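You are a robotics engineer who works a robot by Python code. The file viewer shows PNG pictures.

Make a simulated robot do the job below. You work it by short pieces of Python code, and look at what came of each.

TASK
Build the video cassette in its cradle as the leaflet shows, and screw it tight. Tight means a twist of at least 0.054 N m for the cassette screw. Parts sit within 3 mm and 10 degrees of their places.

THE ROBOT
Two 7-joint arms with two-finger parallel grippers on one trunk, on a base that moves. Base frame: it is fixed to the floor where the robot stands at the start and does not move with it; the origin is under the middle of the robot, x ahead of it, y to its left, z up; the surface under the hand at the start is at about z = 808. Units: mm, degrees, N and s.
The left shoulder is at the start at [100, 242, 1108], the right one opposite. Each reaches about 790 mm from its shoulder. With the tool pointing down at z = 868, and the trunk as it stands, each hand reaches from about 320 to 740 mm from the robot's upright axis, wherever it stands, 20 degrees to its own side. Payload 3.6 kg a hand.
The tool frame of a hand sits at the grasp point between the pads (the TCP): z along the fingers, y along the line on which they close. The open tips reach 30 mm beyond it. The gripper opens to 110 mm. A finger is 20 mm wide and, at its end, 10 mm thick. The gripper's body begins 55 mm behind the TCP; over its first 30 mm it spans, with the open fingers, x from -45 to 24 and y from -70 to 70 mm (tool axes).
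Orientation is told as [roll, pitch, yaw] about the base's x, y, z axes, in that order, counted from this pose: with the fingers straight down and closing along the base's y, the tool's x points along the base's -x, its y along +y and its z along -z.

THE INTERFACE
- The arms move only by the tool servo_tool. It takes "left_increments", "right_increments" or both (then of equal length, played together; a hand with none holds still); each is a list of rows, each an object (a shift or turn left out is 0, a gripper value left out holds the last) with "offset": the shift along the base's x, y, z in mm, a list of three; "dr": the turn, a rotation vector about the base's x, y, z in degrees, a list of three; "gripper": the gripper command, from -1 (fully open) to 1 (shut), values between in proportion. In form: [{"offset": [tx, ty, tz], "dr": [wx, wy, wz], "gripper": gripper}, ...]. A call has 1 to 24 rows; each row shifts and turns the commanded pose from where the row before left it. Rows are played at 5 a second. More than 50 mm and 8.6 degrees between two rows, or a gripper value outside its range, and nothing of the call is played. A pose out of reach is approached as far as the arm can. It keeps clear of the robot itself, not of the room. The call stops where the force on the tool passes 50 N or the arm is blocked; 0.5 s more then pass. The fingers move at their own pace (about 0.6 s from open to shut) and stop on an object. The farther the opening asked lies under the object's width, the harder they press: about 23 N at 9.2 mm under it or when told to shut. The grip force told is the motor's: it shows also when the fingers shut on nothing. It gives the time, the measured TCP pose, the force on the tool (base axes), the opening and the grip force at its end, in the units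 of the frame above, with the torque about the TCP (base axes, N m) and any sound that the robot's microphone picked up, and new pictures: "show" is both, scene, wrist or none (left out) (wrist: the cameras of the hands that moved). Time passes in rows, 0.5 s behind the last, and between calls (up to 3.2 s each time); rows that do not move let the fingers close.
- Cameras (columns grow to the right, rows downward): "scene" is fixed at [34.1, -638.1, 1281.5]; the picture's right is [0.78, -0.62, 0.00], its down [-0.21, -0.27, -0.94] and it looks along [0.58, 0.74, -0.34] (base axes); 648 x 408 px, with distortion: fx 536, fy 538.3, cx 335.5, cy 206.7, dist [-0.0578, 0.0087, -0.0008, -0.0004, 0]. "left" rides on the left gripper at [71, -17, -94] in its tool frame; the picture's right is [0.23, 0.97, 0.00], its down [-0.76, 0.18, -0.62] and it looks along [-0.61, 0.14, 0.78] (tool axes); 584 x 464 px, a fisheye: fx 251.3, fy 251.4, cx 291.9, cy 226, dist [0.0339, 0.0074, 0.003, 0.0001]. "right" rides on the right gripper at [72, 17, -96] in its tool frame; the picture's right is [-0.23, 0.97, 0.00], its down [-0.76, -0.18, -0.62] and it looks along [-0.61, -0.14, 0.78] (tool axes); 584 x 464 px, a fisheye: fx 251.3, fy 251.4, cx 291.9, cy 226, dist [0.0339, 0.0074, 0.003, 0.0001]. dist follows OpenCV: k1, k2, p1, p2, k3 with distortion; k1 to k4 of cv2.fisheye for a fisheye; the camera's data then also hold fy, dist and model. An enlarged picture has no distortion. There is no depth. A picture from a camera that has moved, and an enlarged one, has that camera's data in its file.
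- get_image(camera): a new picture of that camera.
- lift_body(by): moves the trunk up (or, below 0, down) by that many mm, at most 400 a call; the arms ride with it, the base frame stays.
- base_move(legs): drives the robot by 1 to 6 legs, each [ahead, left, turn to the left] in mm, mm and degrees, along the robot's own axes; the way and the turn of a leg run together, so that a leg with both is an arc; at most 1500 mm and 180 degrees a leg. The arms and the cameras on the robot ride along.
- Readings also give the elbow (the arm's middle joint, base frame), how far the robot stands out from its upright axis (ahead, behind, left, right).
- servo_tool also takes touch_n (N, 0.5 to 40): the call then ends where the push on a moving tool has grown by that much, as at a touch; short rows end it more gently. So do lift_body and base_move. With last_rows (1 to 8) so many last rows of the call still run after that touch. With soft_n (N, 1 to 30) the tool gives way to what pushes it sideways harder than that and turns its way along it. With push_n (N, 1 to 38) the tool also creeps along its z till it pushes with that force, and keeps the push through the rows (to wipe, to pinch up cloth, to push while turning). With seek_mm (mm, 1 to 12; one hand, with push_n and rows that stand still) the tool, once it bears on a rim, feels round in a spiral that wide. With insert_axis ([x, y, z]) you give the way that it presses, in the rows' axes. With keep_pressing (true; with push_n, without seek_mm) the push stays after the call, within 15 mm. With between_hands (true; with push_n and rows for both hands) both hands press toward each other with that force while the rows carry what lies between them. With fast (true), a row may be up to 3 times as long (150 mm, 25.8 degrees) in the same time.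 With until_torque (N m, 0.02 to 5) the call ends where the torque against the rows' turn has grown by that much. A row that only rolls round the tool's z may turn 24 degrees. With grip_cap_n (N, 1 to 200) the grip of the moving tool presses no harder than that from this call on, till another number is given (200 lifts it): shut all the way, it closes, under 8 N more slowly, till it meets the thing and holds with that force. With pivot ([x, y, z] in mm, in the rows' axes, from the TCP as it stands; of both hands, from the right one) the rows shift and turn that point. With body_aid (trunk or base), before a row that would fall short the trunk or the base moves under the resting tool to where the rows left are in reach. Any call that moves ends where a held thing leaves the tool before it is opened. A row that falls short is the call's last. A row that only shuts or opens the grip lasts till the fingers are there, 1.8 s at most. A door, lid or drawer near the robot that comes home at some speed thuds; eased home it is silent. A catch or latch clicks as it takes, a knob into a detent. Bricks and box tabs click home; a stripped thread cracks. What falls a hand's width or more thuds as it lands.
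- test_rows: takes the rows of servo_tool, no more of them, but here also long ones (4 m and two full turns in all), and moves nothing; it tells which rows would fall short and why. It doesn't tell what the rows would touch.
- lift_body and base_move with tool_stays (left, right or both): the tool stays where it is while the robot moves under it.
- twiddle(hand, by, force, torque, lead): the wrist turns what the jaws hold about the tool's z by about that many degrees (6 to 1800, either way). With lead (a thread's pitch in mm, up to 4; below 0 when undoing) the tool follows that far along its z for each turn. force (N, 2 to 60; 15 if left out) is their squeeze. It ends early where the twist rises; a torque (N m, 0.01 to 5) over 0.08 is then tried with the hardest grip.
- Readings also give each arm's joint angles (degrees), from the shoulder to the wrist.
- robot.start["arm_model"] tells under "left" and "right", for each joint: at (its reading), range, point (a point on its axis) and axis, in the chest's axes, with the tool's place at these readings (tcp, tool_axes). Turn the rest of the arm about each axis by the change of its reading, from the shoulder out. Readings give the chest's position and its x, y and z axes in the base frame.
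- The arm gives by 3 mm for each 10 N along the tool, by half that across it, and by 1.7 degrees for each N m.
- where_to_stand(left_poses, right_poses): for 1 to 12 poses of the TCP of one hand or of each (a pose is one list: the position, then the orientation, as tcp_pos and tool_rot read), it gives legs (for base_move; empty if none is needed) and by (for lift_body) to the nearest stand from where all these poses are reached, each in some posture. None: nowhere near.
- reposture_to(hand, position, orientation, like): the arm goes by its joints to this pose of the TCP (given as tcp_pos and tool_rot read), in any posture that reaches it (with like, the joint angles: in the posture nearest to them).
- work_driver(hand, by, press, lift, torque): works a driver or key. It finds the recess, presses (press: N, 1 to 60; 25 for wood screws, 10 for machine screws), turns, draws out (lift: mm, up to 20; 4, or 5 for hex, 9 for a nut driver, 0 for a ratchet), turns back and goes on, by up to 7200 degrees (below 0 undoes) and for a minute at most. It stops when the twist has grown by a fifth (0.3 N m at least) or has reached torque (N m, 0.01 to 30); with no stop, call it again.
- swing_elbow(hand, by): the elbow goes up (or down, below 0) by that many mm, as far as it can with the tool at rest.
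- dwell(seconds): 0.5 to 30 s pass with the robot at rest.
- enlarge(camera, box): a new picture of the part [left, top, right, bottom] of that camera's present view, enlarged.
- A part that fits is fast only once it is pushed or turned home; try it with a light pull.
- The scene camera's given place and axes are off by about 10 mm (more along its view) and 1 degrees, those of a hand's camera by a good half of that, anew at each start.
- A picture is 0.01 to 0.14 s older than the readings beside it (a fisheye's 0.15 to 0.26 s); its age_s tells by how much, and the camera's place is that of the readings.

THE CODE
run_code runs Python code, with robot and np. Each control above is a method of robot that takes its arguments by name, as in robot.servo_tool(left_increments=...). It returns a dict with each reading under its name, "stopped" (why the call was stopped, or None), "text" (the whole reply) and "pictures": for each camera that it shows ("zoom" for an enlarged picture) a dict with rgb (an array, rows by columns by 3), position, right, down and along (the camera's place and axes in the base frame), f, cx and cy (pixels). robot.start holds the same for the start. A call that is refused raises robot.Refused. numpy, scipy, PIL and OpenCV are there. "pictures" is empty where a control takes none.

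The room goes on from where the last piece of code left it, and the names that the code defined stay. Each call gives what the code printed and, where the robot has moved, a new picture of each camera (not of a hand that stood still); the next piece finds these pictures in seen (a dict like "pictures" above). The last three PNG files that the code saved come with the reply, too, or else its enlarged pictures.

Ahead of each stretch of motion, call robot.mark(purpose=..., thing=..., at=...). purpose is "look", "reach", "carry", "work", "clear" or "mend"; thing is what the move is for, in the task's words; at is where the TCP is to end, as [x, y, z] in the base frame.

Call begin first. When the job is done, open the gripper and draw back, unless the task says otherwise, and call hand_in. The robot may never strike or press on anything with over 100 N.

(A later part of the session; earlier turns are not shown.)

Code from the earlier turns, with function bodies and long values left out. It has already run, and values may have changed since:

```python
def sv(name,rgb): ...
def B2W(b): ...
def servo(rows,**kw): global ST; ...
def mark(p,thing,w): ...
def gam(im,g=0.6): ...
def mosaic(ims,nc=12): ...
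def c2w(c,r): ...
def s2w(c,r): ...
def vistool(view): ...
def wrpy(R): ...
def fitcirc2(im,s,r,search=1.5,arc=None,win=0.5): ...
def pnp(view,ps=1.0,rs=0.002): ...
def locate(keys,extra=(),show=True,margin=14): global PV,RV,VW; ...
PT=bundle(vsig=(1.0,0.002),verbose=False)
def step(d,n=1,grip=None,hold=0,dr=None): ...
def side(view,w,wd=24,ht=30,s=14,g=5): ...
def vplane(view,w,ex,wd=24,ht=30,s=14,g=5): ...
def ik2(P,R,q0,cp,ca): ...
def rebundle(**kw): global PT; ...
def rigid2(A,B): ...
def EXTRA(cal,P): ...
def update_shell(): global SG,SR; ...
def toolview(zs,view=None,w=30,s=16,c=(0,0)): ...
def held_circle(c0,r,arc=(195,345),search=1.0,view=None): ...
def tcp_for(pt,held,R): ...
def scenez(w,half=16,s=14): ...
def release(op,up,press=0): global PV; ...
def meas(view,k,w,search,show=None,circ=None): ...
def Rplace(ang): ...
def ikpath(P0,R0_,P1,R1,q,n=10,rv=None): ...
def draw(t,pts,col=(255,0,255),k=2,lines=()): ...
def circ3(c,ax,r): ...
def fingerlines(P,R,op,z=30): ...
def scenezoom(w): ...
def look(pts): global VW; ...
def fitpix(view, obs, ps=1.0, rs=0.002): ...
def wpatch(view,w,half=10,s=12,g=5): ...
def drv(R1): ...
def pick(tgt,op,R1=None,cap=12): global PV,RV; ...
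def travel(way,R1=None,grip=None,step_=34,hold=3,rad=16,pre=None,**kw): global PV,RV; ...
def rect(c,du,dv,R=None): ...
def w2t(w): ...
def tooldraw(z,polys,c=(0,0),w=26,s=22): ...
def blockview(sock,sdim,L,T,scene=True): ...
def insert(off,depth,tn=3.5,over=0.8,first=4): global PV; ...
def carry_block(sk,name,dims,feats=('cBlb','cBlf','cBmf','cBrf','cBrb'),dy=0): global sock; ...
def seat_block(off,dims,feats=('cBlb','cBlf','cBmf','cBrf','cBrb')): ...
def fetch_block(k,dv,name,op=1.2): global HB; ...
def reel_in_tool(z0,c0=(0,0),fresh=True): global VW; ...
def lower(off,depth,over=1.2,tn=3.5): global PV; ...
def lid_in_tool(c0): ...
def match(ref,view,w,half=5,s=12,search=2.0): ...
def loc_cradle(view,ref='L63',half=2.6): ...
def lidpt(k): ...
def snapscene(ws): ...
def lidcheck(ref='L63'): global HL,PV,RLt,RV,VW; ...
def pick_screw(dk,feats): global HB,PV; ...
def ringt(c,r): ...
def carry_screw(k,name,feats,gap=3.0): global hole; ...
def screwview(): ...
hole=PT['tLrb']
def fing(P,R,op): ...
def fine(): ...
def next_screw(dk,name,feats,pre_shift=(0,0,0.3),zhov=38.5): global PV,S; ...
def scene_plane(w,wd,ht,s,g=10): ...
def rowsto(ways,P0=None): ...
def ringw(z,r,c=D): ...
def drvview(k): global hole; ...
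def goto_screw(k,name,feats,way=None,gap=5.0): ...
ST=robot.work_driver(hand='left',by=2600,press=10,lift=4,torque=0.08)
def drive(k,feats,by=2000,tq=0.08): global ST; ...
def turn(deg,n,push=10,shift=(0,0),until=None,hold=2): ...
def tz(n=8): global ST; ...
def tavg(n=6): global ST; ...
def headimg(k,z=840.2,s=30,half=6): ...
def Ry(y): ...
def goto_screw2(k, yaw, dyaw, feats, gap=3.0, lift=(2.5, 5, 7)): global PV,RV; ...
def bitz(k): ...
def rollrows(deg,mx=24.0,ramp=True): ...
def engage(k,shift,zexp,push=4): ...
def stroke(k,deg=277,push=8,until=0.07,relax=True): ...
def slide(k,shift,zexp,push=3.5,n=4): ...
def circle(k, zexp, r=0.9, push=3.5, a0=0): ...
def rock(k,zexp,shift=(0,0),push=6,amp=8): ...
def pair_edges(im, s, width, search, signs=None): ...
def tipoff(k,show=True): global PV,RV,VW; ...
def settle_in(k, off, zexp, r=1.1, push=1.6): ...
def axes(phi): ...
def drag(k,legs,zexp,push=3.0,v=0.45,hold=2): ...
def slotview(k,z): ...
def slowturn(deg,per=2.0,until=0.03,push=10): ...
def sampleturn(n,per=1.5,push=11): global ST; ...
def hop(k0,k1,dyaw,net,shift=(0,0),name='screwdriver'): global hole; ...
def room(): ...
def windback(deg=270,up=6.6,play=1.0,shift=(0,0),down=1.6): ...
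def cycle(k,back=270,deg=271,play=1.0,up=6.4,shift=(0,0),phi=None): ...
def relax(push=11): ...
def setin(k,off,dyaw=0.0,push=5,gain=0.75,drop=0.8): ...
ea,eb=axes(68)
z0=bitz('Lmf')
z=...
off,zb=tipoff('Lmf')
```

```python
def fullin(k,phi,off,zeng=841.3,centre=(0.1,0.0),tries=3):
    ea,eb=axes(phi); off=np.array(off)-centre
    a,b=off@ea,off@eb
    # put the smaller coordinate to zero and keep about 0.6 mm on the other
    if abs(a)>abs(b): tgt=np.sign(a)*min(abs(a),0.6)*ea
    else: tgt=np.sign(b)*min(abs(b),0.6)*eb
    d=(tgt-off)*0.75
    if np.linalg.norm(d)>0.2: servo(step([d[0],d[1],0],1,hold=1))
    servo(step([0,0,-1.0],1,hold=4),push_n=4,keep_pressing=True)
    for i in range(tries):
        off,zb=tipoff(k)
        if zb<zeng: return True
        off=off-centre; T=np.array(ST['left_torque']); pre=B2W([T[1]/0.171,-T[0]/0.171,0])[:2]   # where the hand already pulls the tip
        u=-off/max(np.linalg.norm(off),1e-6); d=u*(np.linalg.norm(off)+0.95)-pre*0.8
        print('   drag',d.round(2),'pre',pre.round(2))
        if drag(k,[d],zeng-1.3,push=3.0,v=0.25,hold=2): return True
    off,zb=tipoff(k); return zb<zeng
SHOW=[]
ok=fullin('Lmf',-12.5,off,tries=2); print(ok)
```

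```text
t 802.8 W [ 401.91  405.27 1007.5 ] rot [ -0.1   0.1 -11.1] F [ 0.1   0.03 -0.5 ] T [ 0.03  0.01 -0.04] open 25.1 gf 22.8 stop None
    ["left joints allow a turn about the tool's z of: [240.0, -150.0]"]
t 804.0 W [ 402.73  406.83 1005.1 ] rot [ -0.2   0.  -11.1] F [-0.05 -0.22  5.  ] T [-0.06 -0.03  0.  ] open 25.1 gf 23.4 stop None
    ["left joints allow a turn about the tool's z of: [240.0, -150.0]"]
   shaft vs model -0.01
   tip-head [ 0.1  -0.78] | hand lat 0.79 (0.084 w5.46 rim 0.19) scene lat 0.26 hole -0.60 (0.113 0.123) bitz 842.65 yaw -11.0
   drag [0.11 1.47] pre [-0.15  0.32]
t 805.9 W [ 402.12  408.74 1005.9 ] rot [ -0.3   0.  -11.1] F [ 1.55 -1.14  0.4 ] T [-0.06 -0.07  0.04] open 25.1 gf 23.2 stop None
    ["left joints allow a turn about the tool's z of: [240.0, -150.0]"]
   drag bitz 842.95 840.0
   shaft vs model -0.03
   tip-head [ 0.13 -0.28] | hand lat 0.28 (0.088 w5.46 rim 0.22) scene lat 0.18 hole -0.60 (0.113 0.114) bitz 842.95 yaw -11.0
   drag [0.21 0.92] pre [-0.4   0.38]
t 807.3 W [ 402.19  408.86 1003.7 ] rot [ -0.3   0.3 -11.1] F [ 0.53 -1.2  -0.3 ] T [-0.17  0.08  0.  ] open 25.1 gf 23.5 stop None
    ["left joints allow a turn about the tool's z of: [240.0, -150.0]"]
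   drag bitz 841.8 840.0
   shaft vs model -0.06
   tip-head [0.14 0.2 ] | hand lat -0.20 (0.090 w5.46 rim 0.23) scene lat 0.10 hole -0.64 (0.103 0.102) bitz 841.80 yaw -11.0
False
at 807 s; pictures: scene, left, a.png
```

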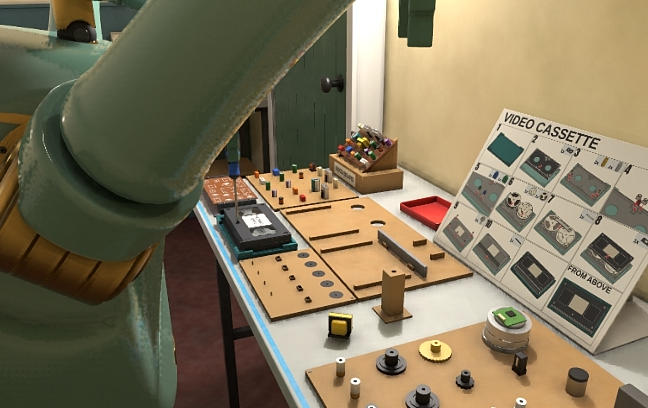

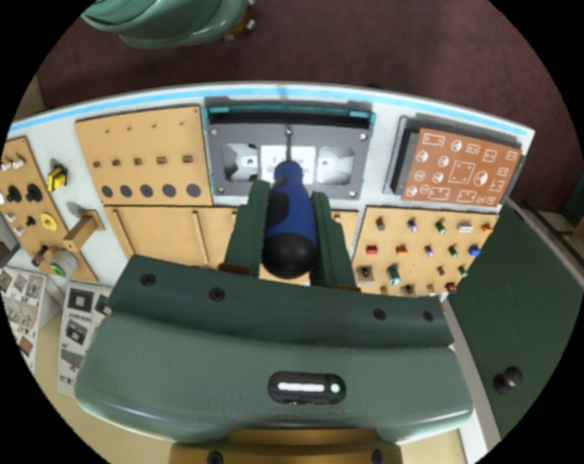

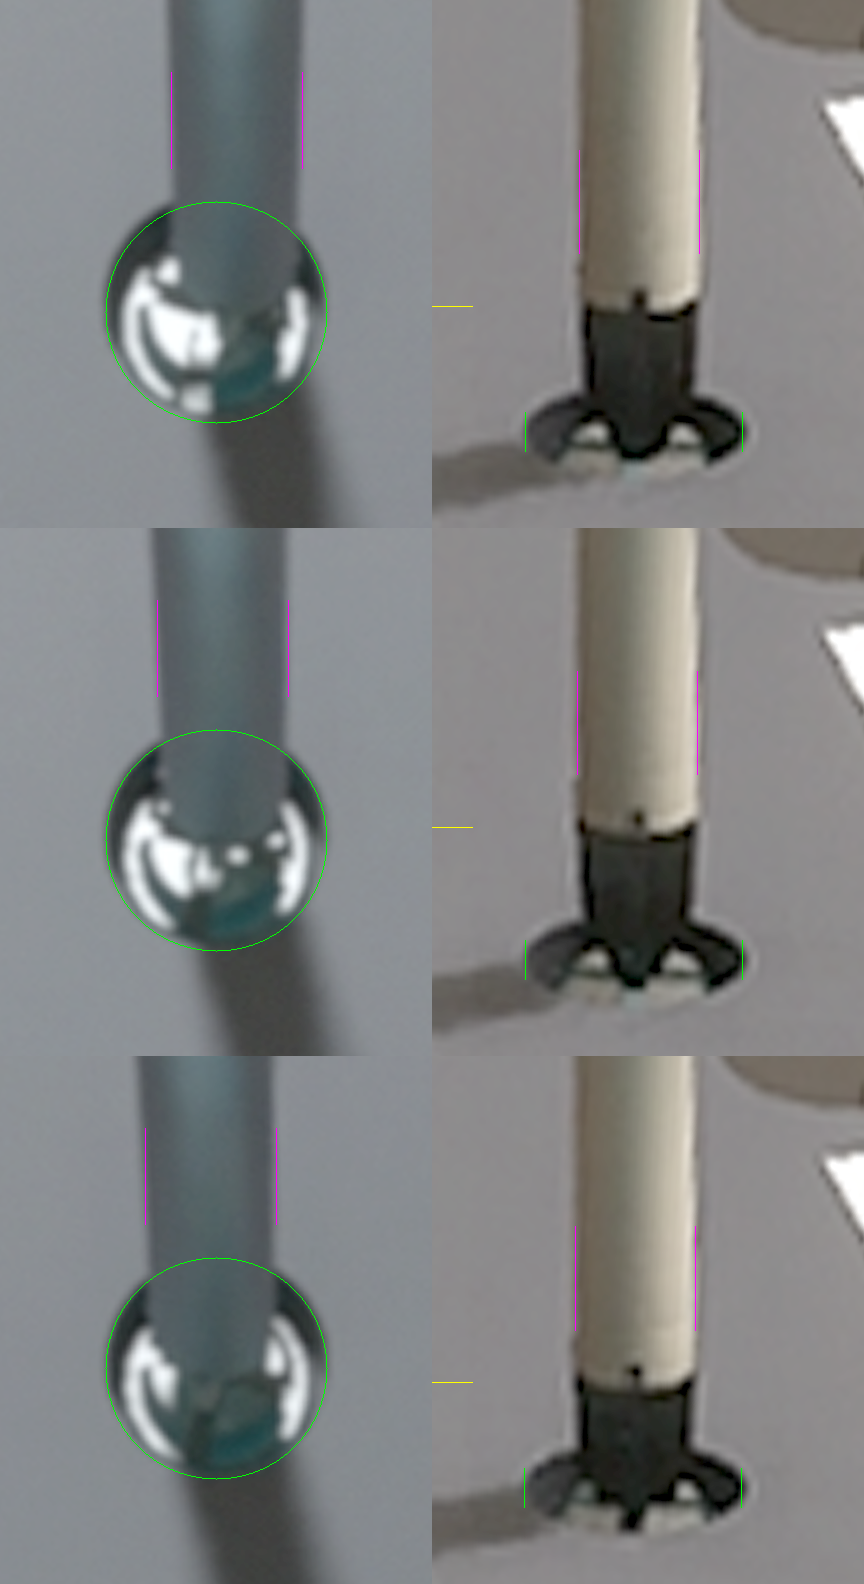

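```python
relax(push=11); z=bitz('Lmf'); print(z)
assert z<841.2
st,dy=slowturn(168,per=7.0,until=0.065,push=11)
print(bitz('Lmf'),room())
m=sampleturn(8,per=2.5)
```

```text
t 808.3 W [ 401.83  407.11 1003.7 ] rot [  0.    0.  -11.2] F [ 0.13 -0.9  11.6 ] T [-0.03  0.11  0.01] open 25.1 gf 22.9 stop None
    ["left joints allow a turn about the tool's z of: [240.0, -150.0]"]
841.4
Traceback (most recent call last):
  File "code213", line 2, in <module>
    assert z<841.2
           ^^^^^^^
AssertionError
at 808 s; pictures: scene, 1903_zoom.png
```

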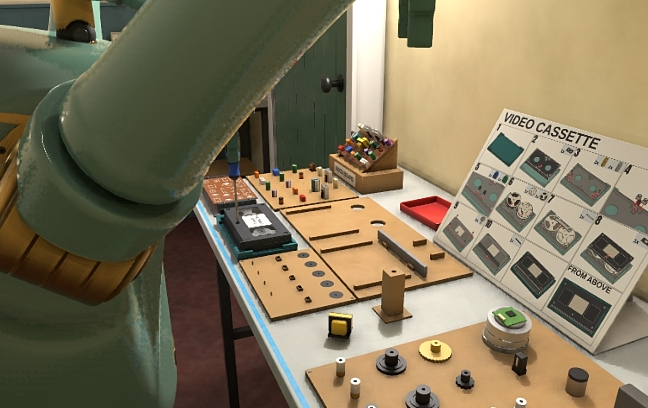

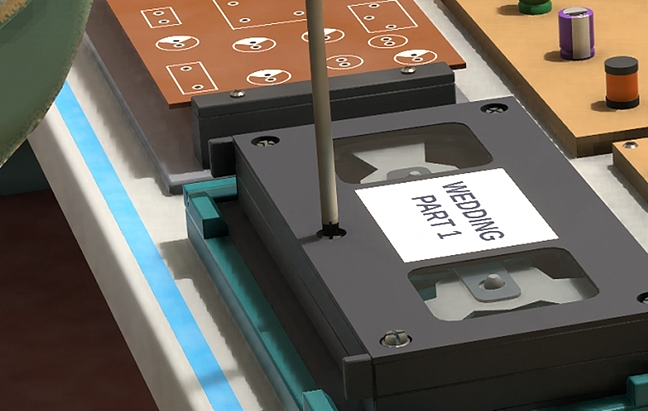

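```python
st,dy=slowturn(168,per=7.0,until=0.065,push=11)
print(bitz('Lmf'),room())
m=sampleturn(8,per=2.5)
SHOW=[]; off,zb=tipoff('Lmf')
```

```text
t 814.1 W [ 401.38  408.03 1002.8 ] rot [  0.2   0.3 180.9] F [-0.28 -0.49  9.3 ] T [-0.07 -0.03 -0.03] open 25.1 gf 23.2 stop None
    ["left joints allow a turn about the tool's z of: [70.0, -320.0]"]
   turned 167.9 in 5.8 s, Tz -0.03
841.0 70.0
   Tz [0.07, 0.0, 0.08, 0.06, 0.07, 0.07, 0.09, 0.06] mean 0.062 +- 0.007 t 819.5 [50.0, -340.0]
   shaft vs model -0.21
   tip-head [0.23 0.31] | hand lat 0.33 (0.040 w5.64 rim 0.32) scene lat 0.16 hole -0.60 (0.082 0.118) bitz 840.25 yaw 161.3
at 820 s; pictures: scene, left, a.png
```

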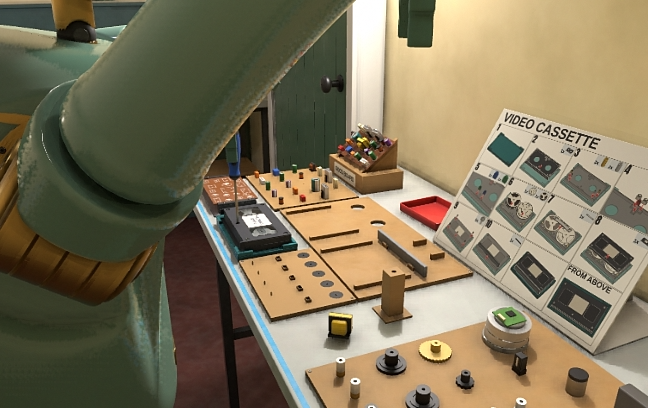

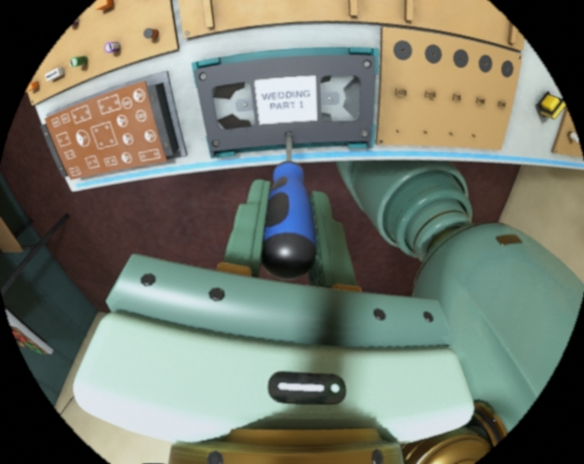

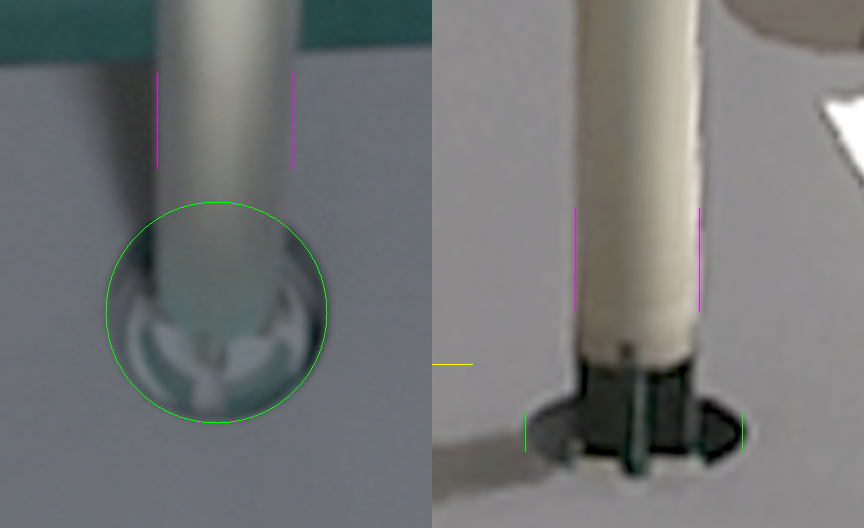

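```python
m=sampleturn(10,per=2.5)
SHOW=[]; off,zb=tipoff('Lmf')
for y0 in (0.5,):
    pass
sv('b.png',np.hstack([scenez(PT['tLrf']+[0,0,2],half=6,s=36),scenez(PT['tLrb']+[0,0,2],half=6,s=36)]))
```

```text
Tz [0.05, 0.01, 0.08, 0.08, 0.06, 0.08, 0.08, 0.07, 0.14, 0.13] mean 0.078 +- 0.006 t 825.9 [20.0, -360.0]
   shaft vs model -0.62
   tip-head [ 0.09 -0.07] | hand lat -0.01 (0.019 w5.50 rim 0.28) scene lat 0.10 hole -0.60 (0.110 0.116) bitz 840.20 yaw 136.6
at 826 s; pictures: scene, left, a.png, b.png
```

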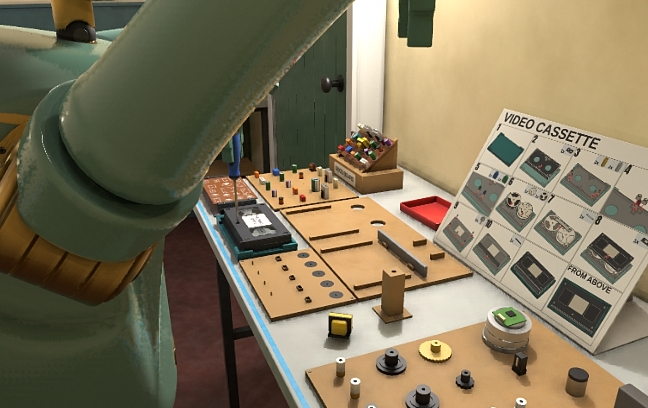

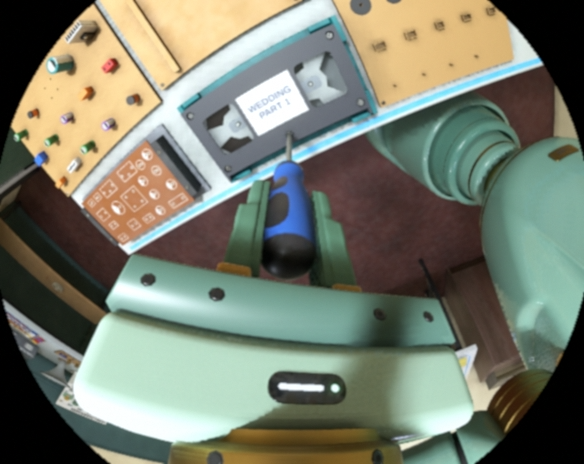

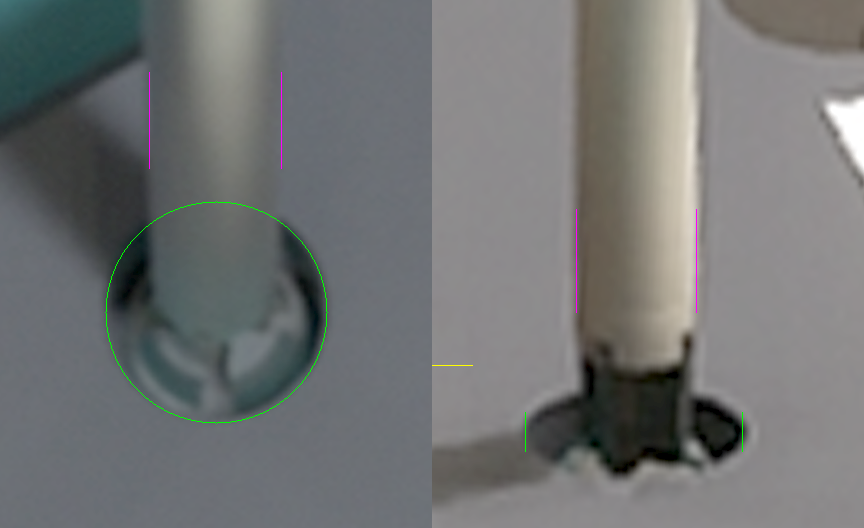

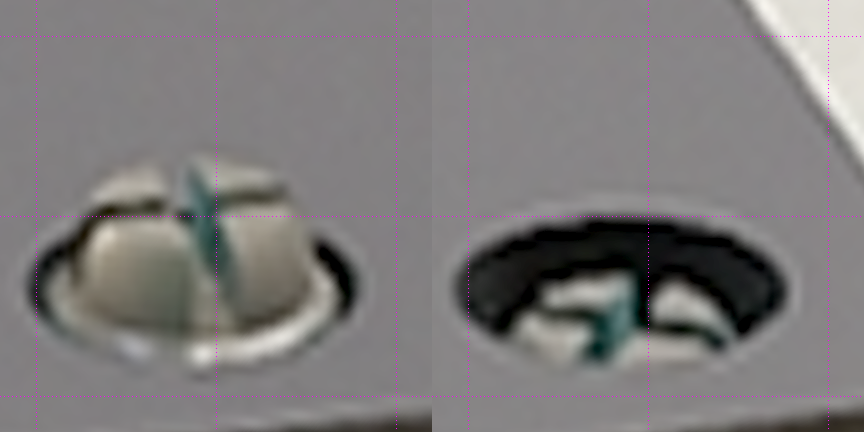

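```python
y=ST['left_tool_rot'][2]+14.9-360; print(y)
hop('Lmf','Lrf',0.7-y,11.6,shift=(0.3,-0.6))
print(ST['left_joint angles'])
SHOW=[]; off,zb=tipoff('Lrf')
```

```text
-223.5
t 830.3 W [ 401.67  322.94 1008.9 ] rot [-0.1  0.2  0.1] F [ 0.19  0.46 -0.4 ] T [-0.01  0.02  0.  ] open 25.1 gf 23.5 stop None
    ["left joints allow a turn about the tool's z of: [270.0, -120.0]"]
[4.7, 131.2, 7.7, 139.7, 138.0, -69.8, 66.2]
   shaft vs model -0.50
   tip-head [-1.24  0.14] | hand lat -0.39 (0.048 w5.47 rim 0.34) scene lat -1.24 hole 0.48 (0.047 0.151) bitz 846.60 yaw 0.2
at 830 s; pictures: scene, left, a.png
```

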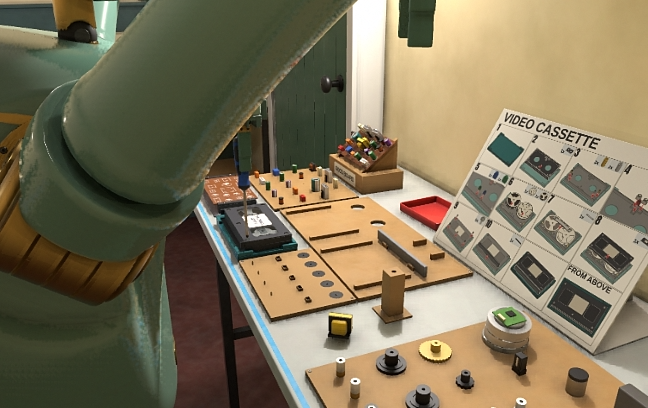

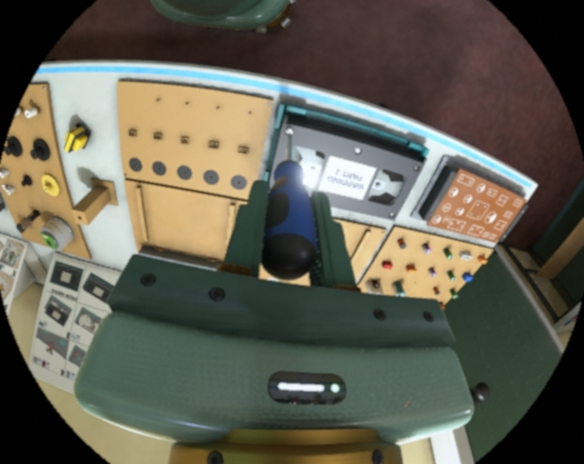

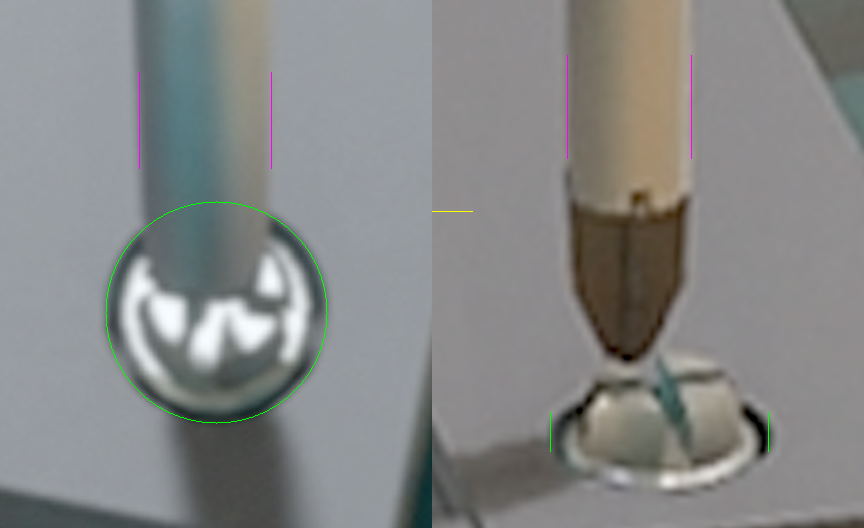

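```python
mark('work','right front screw',hole*[1,1,0]+[0,0,1004])
SHOW=[]
off,zb=setin('Lrf',off,gain=0.75)
if np.linalg.norm(off)<1.0:
    z=stroke('Lrf',262,push=9)
    print(room())
    eng=z<843.6
    z=cycle('Lrf',deg=272,play=2,up=8.8 if eng else 6.6)
off,zb=tipoff('Lrf')
```

```text
t 831.1 W [ 403.92  323.44 1009.2 ] rot [-0.1  0.2  0.1] F [-0.28  0.65  0.1 ] T [ 0.02 -0.03 -0.01] open 25.1 gf 23.0 stop None
    ["left joints allow a turn about the tool's z of: [270.0, -120.0]"]
t 832.4 W [ 402.81  322.52 1008.5 ] rot [-0.2  0.1  0.1] F [ 0.81 -0.3   4.7 ] T [ 0.03 -0.06 -0.03] open 25.1 gf 23.1 stop None
    ["left joints allow a turn about the tool's z of: [270.0, -120.0]"]
   shaft vs model -0.50
   tip-head [0.7  1.04] | hand lat -0.87 (0.044 w5.47 rim 0.34) scene lat 0.46 hole 0.48 (0.050 0.148) bitz 845.95 yaw 0.2
   shaft vs model -0.50
   tip-head [0.73 1.07] | hand lat -0.90 (0.043 w5.47 rim 0.34) scene lat 0.48 hole 0.46 (0.050 0.151) bitz 845.95 yaw 0.2
at 832 s; pictures: scene, a.png
```

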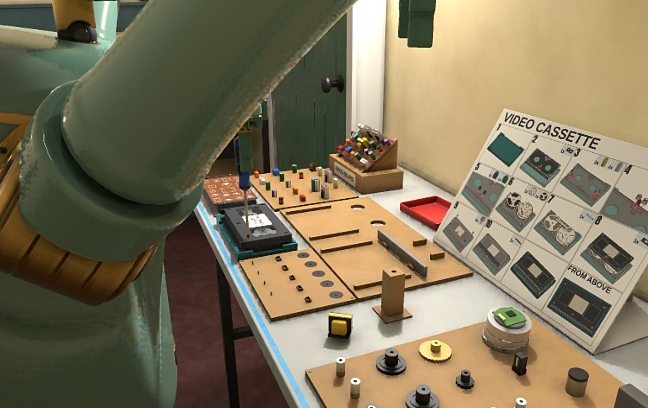

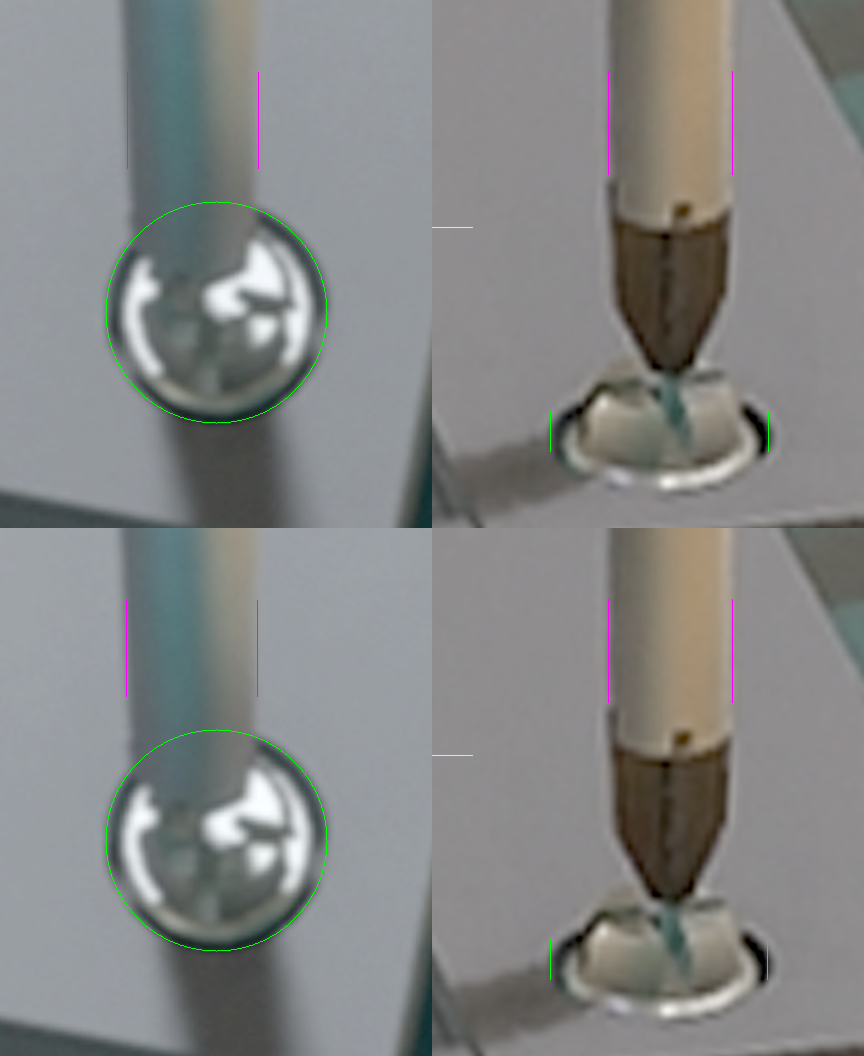

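```python
SHOW=[]
ok=drag('Lrf',[np.array([-0.9,-1.5])],842.95,push=3.0,v=0.3,hold=2)
off,zb=tipoff('Lrf')
if np.linalg.norm(off)<0.9:
    relax(push=7)
    z=stroke('Lrf',262,push=9); print(room()); off,zb=tipoff('Lrf')
```

```text
t 834.5 W [ 403.04  321.65 1006.2 ] rot [-0.2  0.2  0.1] F [-0.44  0.09 -1.7 ] T [ 0.04 -0.01 -0.01] open 25.1 gf 23.6 stop None
    ["left joints allow a turn about the tool's z of: [270.0, -120.0]"]
   drag bitz 844.9 842.95
   shaft vs model -0.35
   tip-head [0.04 0.08] | hand lat -0.07 (0.044 w5.48 rim 0.34) scene lat 0.02 hole 0.40 (0.058 0.154) bitz 844.90 yaw 0.2
t 835.3 W [ 402.05  321.9  1004.7 ] rot [0.1 0.2 0.1] F [ 1.16  0.31 11.4 ] T [0.09 0.08 0.  ] open 25.1 gf 23.1 stop None
    ["left joints allow a turn about the tool's z of: [270.0, -120.0]"]
t 838.3 W [ 402.16  321.1  1005.  ] rot [ 0.3 -0.2 98.3] F [0.35 1.02 8.3 ] T [0.08 0.16 0.02] open 25.1 gf 23.1 stop None
    ["left joints allow a turn about the tool's z of: [0.0, -360.0]"]
   after stroke bitz 842.4
0.0
   shaft vs model -0.21
   tip-head [ 0.16 -0.29] | hand lat 0.04 (0.025 w5.46 rim 0.34) scene lat 0.22 hole -0.42 (0.046 0.164) bitz 842.45 yaw 98.5
at 838 s; pictures: scene, left, a.png
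```

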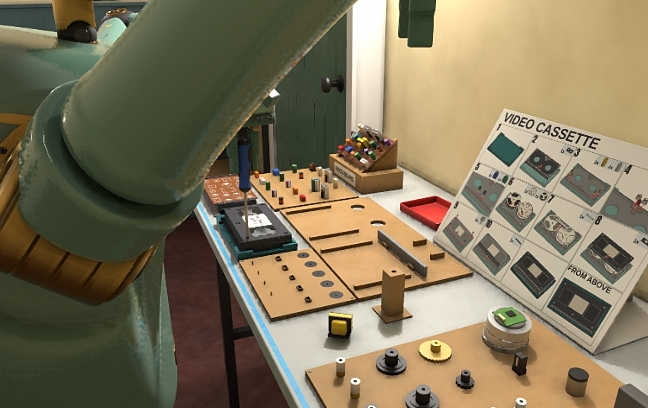

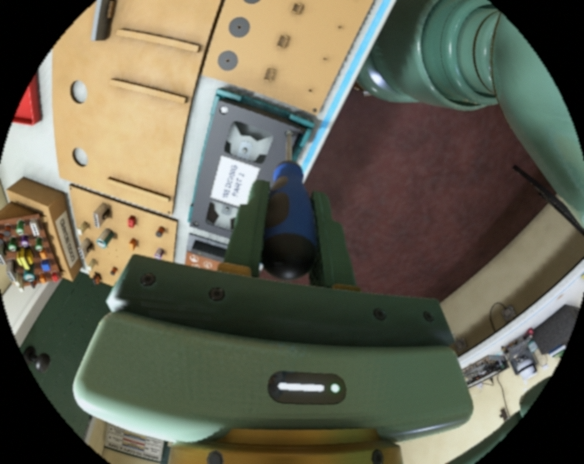

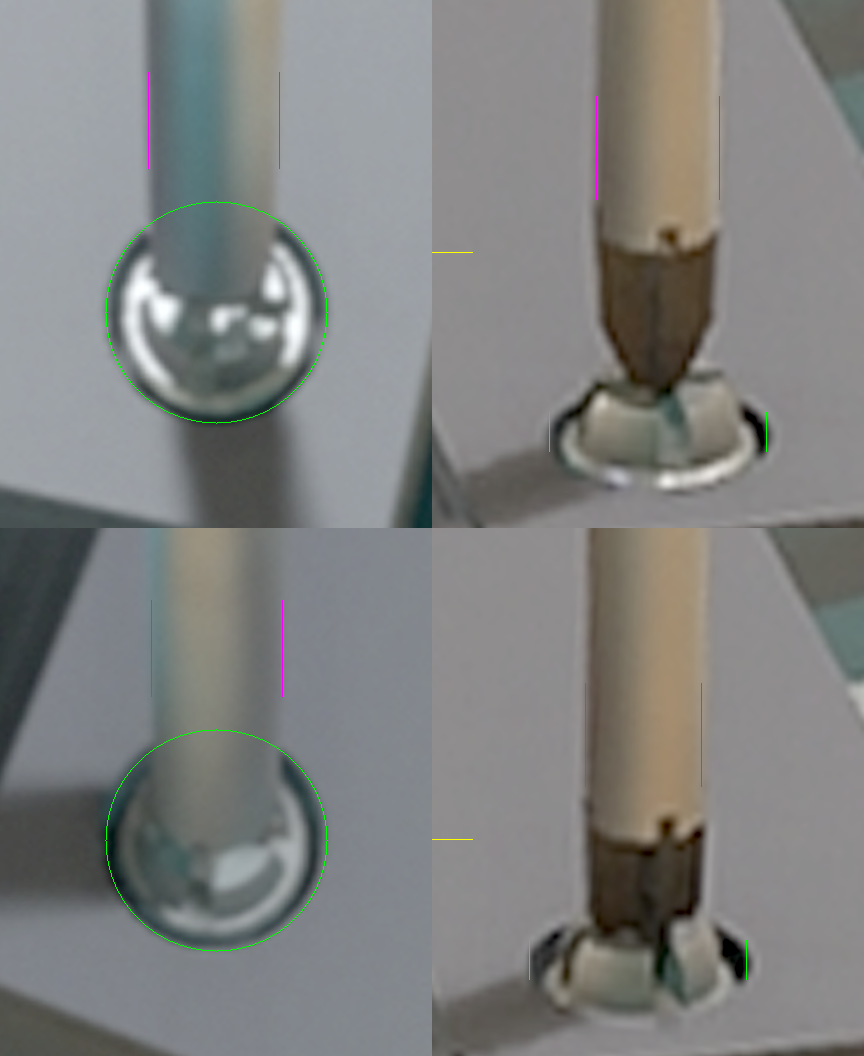

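```python
def cycle(k,eng,deg=272):
    windback(deg=270,up=8.9 if eng else 6.8,play=3 if eng else 1)
    off,zb=tipoff(k,show=False)
    if np.linalg.norm(off)>3.3: print('too far off'); tipoff(k); return None
    if np.linalg.norm(off)>1.6:
        servo(step([-off[0]*0.75,-off[1]*0.75,0],1,hold=2)); off,zb=tipoff(k,show=False)
    off,zb=setin(k,off,gain=0.6,push=4)
    if np.linalg.norm(off)>0.65:
        T=np.array(ST['left_torque']); pre=B2W([T[1]/0.171,-T[0]/0.171,0])[:2]
        d=-off/np.linalg.norm(off)*(np.linalg.norm(off)+0.55)-0.6*pre
        drag(k,[d],0,push=3.0,v=0.35,hold=1); off,zb=tipoff(k,show=False)
    if np.linalg.norm(off)>1.2: print('off centre, not turning'); return None
    return stroke(k,min(deg,room()+2),push=9)
SHOW=[]; zeng=842.4; z=842.4
for i in range(2):
    z=cycle('Lrf',z<zeng+1.0); zeng-=0.6
    if z is None or ST['stopped']: break
off,zb=tipoff('Lrf')
```

```text
t 841.7 W [ 402.56  321.52 1008.7 ] rot [ 0.1  0.2 11. ] F [-0.03  0.1   0.2 ] T [ 0.03 -0.02 -0.02] open 25.1 gf 23.2 stop None
    ["left joints allow a turn about the tool's z of: [280.0, -110.0]"]
   shaft vs model -0.08
   tip-head [ 0.9 -1. ] | hand lat 1.29 (0.046 w5.47 rim 0.33) scene lat 1.10 hole 0.16 (0.050 0.145) bitz 846.65 yaw 11.0
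t 842.4 W [ 400.92  321.09 1008.7 ] rot [ 0.1  0.2 11. ] F [-0.14 -0.24 -1.4 ] T [-0.03  0.02  0.01] open 25.1 gf 23.2 stop None
    ["left joints allow a turn about the tool's z of: [280.0, -110.0]"]
t 843.6 W [ 401.56  320.22 1007.4 ] rot [ 0.2  0.  10.9] F [ 0.44 -0.5   3.9 ] T [ 0.06 -0.09  0.01] open 25.1 gf 22.6 stop None
    ["left joints allow a turn about the tool's z of: [280.0, -110.0]"]
   shaft vs model -0.14
   tip-head [-0.32 -0.69] | hand lat 0.50 (0.046 w5.46 rim 0.33) scene lat -0.16 hole 0.18 (0.054 0.137) bitz 844.40 yaw 10.9
t 845.2 W [ 400.87  321.28 1006.2 ] rot [-0.2  0.2 11.4] F [ 0.18 -0.68  4.7 ] T [-0.06  0.03 -0.01] open 25.1 gf 23.1 stop None
    ["left joints allow a turn about the tool's z of: [280.0, -110.0]"]
   drag bitz 844.6 0
   shaft vs model -0.01
   tip-head [-0.43 -0.47] | hand lat 0.25 (0.044 w5.46 rim 0.33) scene lat -0.32 hole 0.18 (0.048 0.139) bitz 844.60 yaw 11.4
t 848.4 W [ 401.89  322.9  1005.8 ] rot [-0.1  0.7 99. ] F [ 0.06 -1.02 10.  ] T [-0.28 -0.02 -0.03] open 25.1 gf 23.6 stop None
    ["left joints allow a turn about the tool's z of: [0.0, -360.0]"]
   after stroke bitz 843.55
t 851.9 W [ 402.75  321.57 1008.3 ] rot [ 0.1  0.1 10. ] F [-0.1  -0.03 -1.5 ] T [ 0.03 -0.   -0.02] open 25.1 gf 23.4 stop None
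    ["left joints allow a turn about the tool's z of: [280.0, -110.0]"]
   shaft vs model -0.32
   tip-head [-0.38  0.21] | hand lat -0.35 (0.047 w5.47 rim 0.29) scene lat -0.42 hole 0.12 (0.055 0.141) bitz 846.25 yaw 10.1
t 852.4 W [ 402.83  321.7  1008.3 ] rot [0.1 0.1 9.9] F [-0.35  0.94 -1.1 ] T [ 0.04 -0.02 -0.01] open 25.1 gf 23.1 stop None
    ["left joints allow a turn about the tool's z of: [280.0, -110.0]"]
t 853.6 W [ 402.53  322.03 1006.4 ] rot [0.  0.  9.9] F [-0.26 -0.59  3.6 ] T [-0.01 -0.04 -0.02] open 25.1 gf 23.3 stop None
    ["left joints allow a turn about the tool's z of: [280.0, -110.0]"]
   shaft vs model -0.28
   tip-head [-0.12  0.12] | hand lat -0.15 (0.048 w5.47 rim 0.31) scene lat -0.14 hole 0.14 (0.046 0.143) bitz 844.30 yaw 9.9
t 856.8 W [ 401.41  322.35 1005.6 ] rot [-0.1  0.6 97.8] F [ 0.58 -1.4   5.9 ] T [-0.11  0.02  0.03] open 25.1 gf 22.9 stop None
    ["left joints allow a turn about the tool's z of: [0.0, -360.0]"]
   after stroke bitz 843.35
   shaft vs model -0.46
   tip-head [-0.13 -1.05] | hand lat -0.47 (0.022 w5.48 rim 0.32) scene lat 0.10 hole -0.22 (0.043 0.147) bitz 843.35 yaw 97.9
at 857 s; pictures: scene, a.png
```

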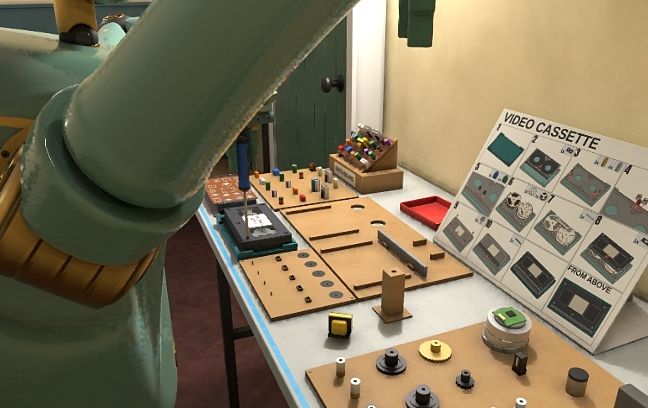

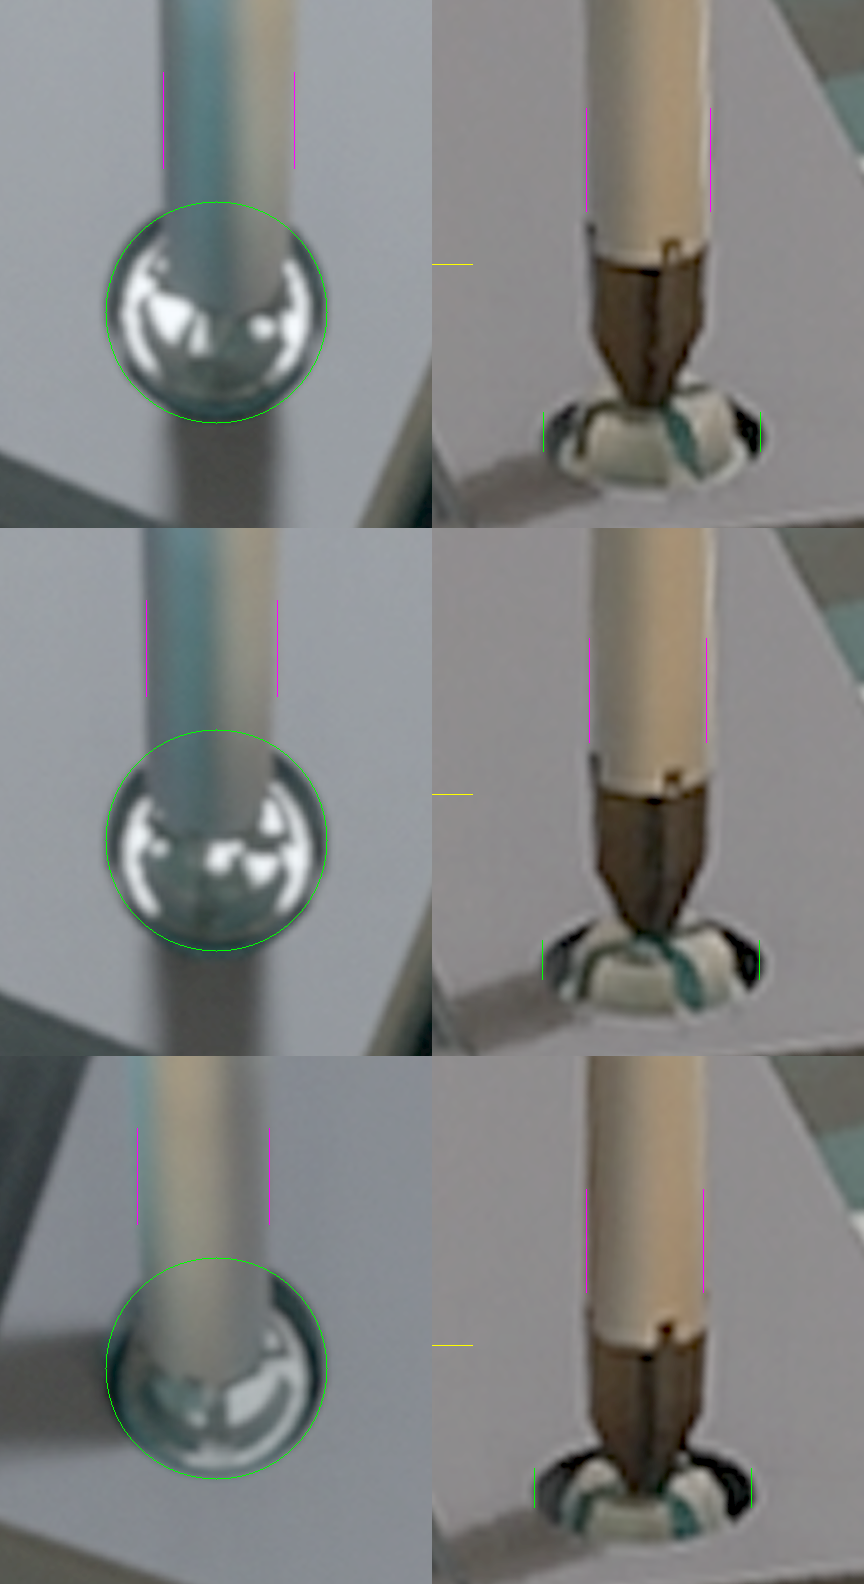

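```python
import inspect
SHOW=[]
mark('work','cassette screw',PT['tLrf']*[1,1,0]+[0,0,1006])
z=cycle('Lrf',False); print(z, ST['left_tool_rot'], ST['stopped'], room())
```

```text
t 860.5 W [ 403.01  322.16 1007.2 ] rot [-0.1  0.3  8.9] F [-0.87 -0.23 -0.3 ] T [ 0.03 -0.03 -0.01] open 25.1 gf 22.8 stop None
    ["left joints allow a turn about the tool's z of: [280.0, -110.0]"]
   shaft vs model -0.34
   tip-head [0.72 0.18] | hand lat 0.09 (0.045 w5.48 rim 0.30) scene lat 0.66 hole -0.22 (0.061 0.148) bitz 845.90 yaw 9.1
t 861.1 W [ 402.67  322.69 1008.7 ] rot [-0.1  0.3  8.9] F [-0.61 -0.06 -0.6 ] T [-0.01  0.02  0.04] open 25.1 gf 22.7 stop None
    ["left joints allow a turn about the tool's z of: [280.0, -110.0]"]
t 862.3 W [ 402.69  322.59 1007.4 ] rot [0.1 0.4 8.9] F [-1.    0.25  5.3 ] T [ 0.05  0.14 -0.01] open 25.1 gf 23.1 stop None
    ["left joints allow a turn about the tool's z of: [280.0, -110.0]"]
   shaft vs model -0.21
   tip-head [-0.71  1.02] | hand lat -1.21 (0.048 w5.47 rim 0.27) scene lat -0.92 hole -0.22 (0.040 0.125) bitz 844.35 yaw 9.1
t 863.7 W [ 402.47  321.5  1007.2 ] rot [0.2 0.4 8.9] F [-0.08  0.29  1.5 ] T [0.08 0.05 0.01] open 25.1 gf 22.6 stop None
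    ["left joints allow a turn about the tool's z of: [280.0, -110.0]"]
   drag bitz 843.45 0
   shaft vs model -0.21
   tip-head [0.46 0.24] | hand lat -0.05 (0.046 w5.47 rim 0.31) scene lat 0.40 hole -0.22 (0.053 0.149) bitz 843.45 yaw 9.1
t 866.9 W [ 401.81  320.08 1004.8 ] rot [ 0.  -0.3 97.1] F [0.17 1.7  6.7 ] T [0.16 0.07 0.04] open 25.1 gf 23.7 stop None
    ["left joints allow a turn about the tool's z of: [0.0, -360.0]"]
   after stroke bitz 842.95
842.95 [0.0, -0.3, 82.2] None 0.0
at 867 s; pictures: scene, a.png
```

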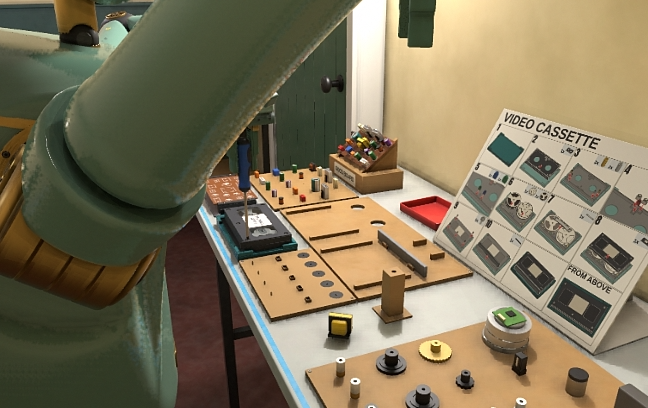

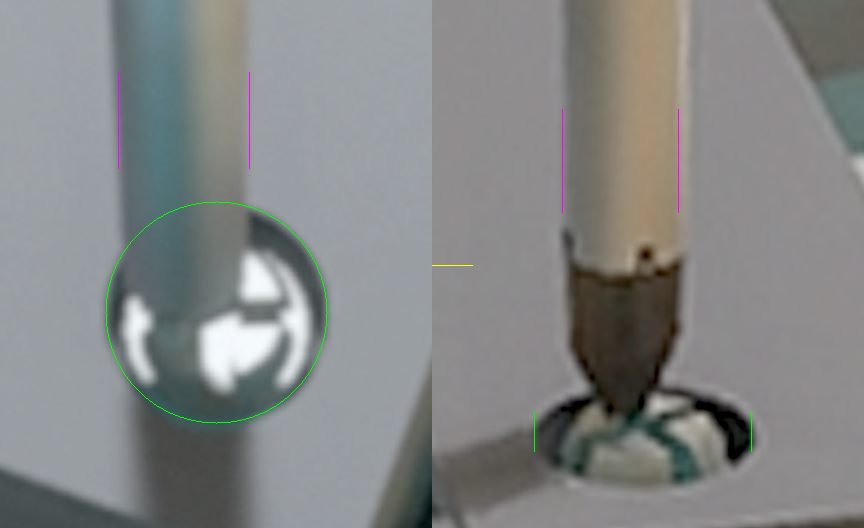

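```python
SHOW=[]
z=cycle('Lrf',False); print(z, ST['left_tool_rot'], ST['stopped'], room())
if z is not None:
    tipoff('Lrf'); slotview('Lrf',837.3)
```

```text
t 870.5 W [ 403.55  320.54 1006.4 ] rot [0.1 0.2 8.1] F [0.1  0.03 0.3 ] T [ 0.02  0.03 -0.03] open 25.1 gf 22.8 stop None
    ["left joints allow a turn about the tool's z of: [280.0, -110.0]"]
   shaft vs model -0.14
   tip-head [ 0.78 -0.62] | hand lat 0.85 (0.046 w5.47 rim 0.26) scene lat 0.90 hole -0.22 (0.052 0.148) bitz 844.50 yaw 8.1
t 871.0 W [ 403.42  321.03 1006.7 ] rot [0.1 0.2 8. ] F [-0.43 -0.32 -0.6 ] T [-0.03 -0.01  0.03] open 25.1 gf 22.8 stop None
    ["left joints allow a turn about the tool's z of: [280.0, -110.0]"]
t 872.1 W [ 401.22  321.89 1005.7 ] rot [0.1 0.1 8. ] F [0.01 0.73 3.6 ] T [ 0.05 -0.02 -0.03] open 25.1 gf 23.2 stop None
    ["left joints allow a turn about the tool's z of: [280.0, -110.0]"]
   shaft vs model 0.04
   tip-head [ 0.3  -0.86] | hand lat 0.91 (0.039 w5.46 rim 0.26) scene lat 0.48 hole -0.22 (0.050 0.147) bitz 842.65 yaw 8.0
t 873.6 W [ 401.29  323.57 1005.1 ] rot [-0.2  0.4  8. ] F [-0.17 -1.29  1.2 ] T [-0.1  -0.04  0.02] open 25.1 gf 22.9 stop None
    ["left joints allow a turn about the tool's z of: [280.0, -110.0]"]
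   drag bitz 842.95 0
   shaft vs model -0.25
   tip-head [-0.05 -0.33] | hand lat 0.30 (0.037 w5.47 rim 0.27) scene lat 0.02 hole -0.22 (0.052 0.153) bitz 842.95 yaw 8.0
t 876.7 W [ 400.92  322.64 1005.  ] rot [-0.1  0.5 96.1] F [-0.49 -1.27 10.4 ] T [-0.15  0.06  0.02] open 25.1 gf 22.6 stop None
    ["left joints allow a turn about the tool's z of: [0.0, -360.0]"]
   after stroke bitz 842.5
842.5 [-0.1, 0.5, 81.2] None 0.0
   shaft vs model -0.34
   tip-head [ 0.07 -0.14] | hand lat 0.02 (0.023 w5.48 rim 0.24) scene lat 0.10 hole -0.64 (0.045 0.150) bitz 842.50 yaw 96.1
at 877 s; pictures: scene, a.png, b.png
```

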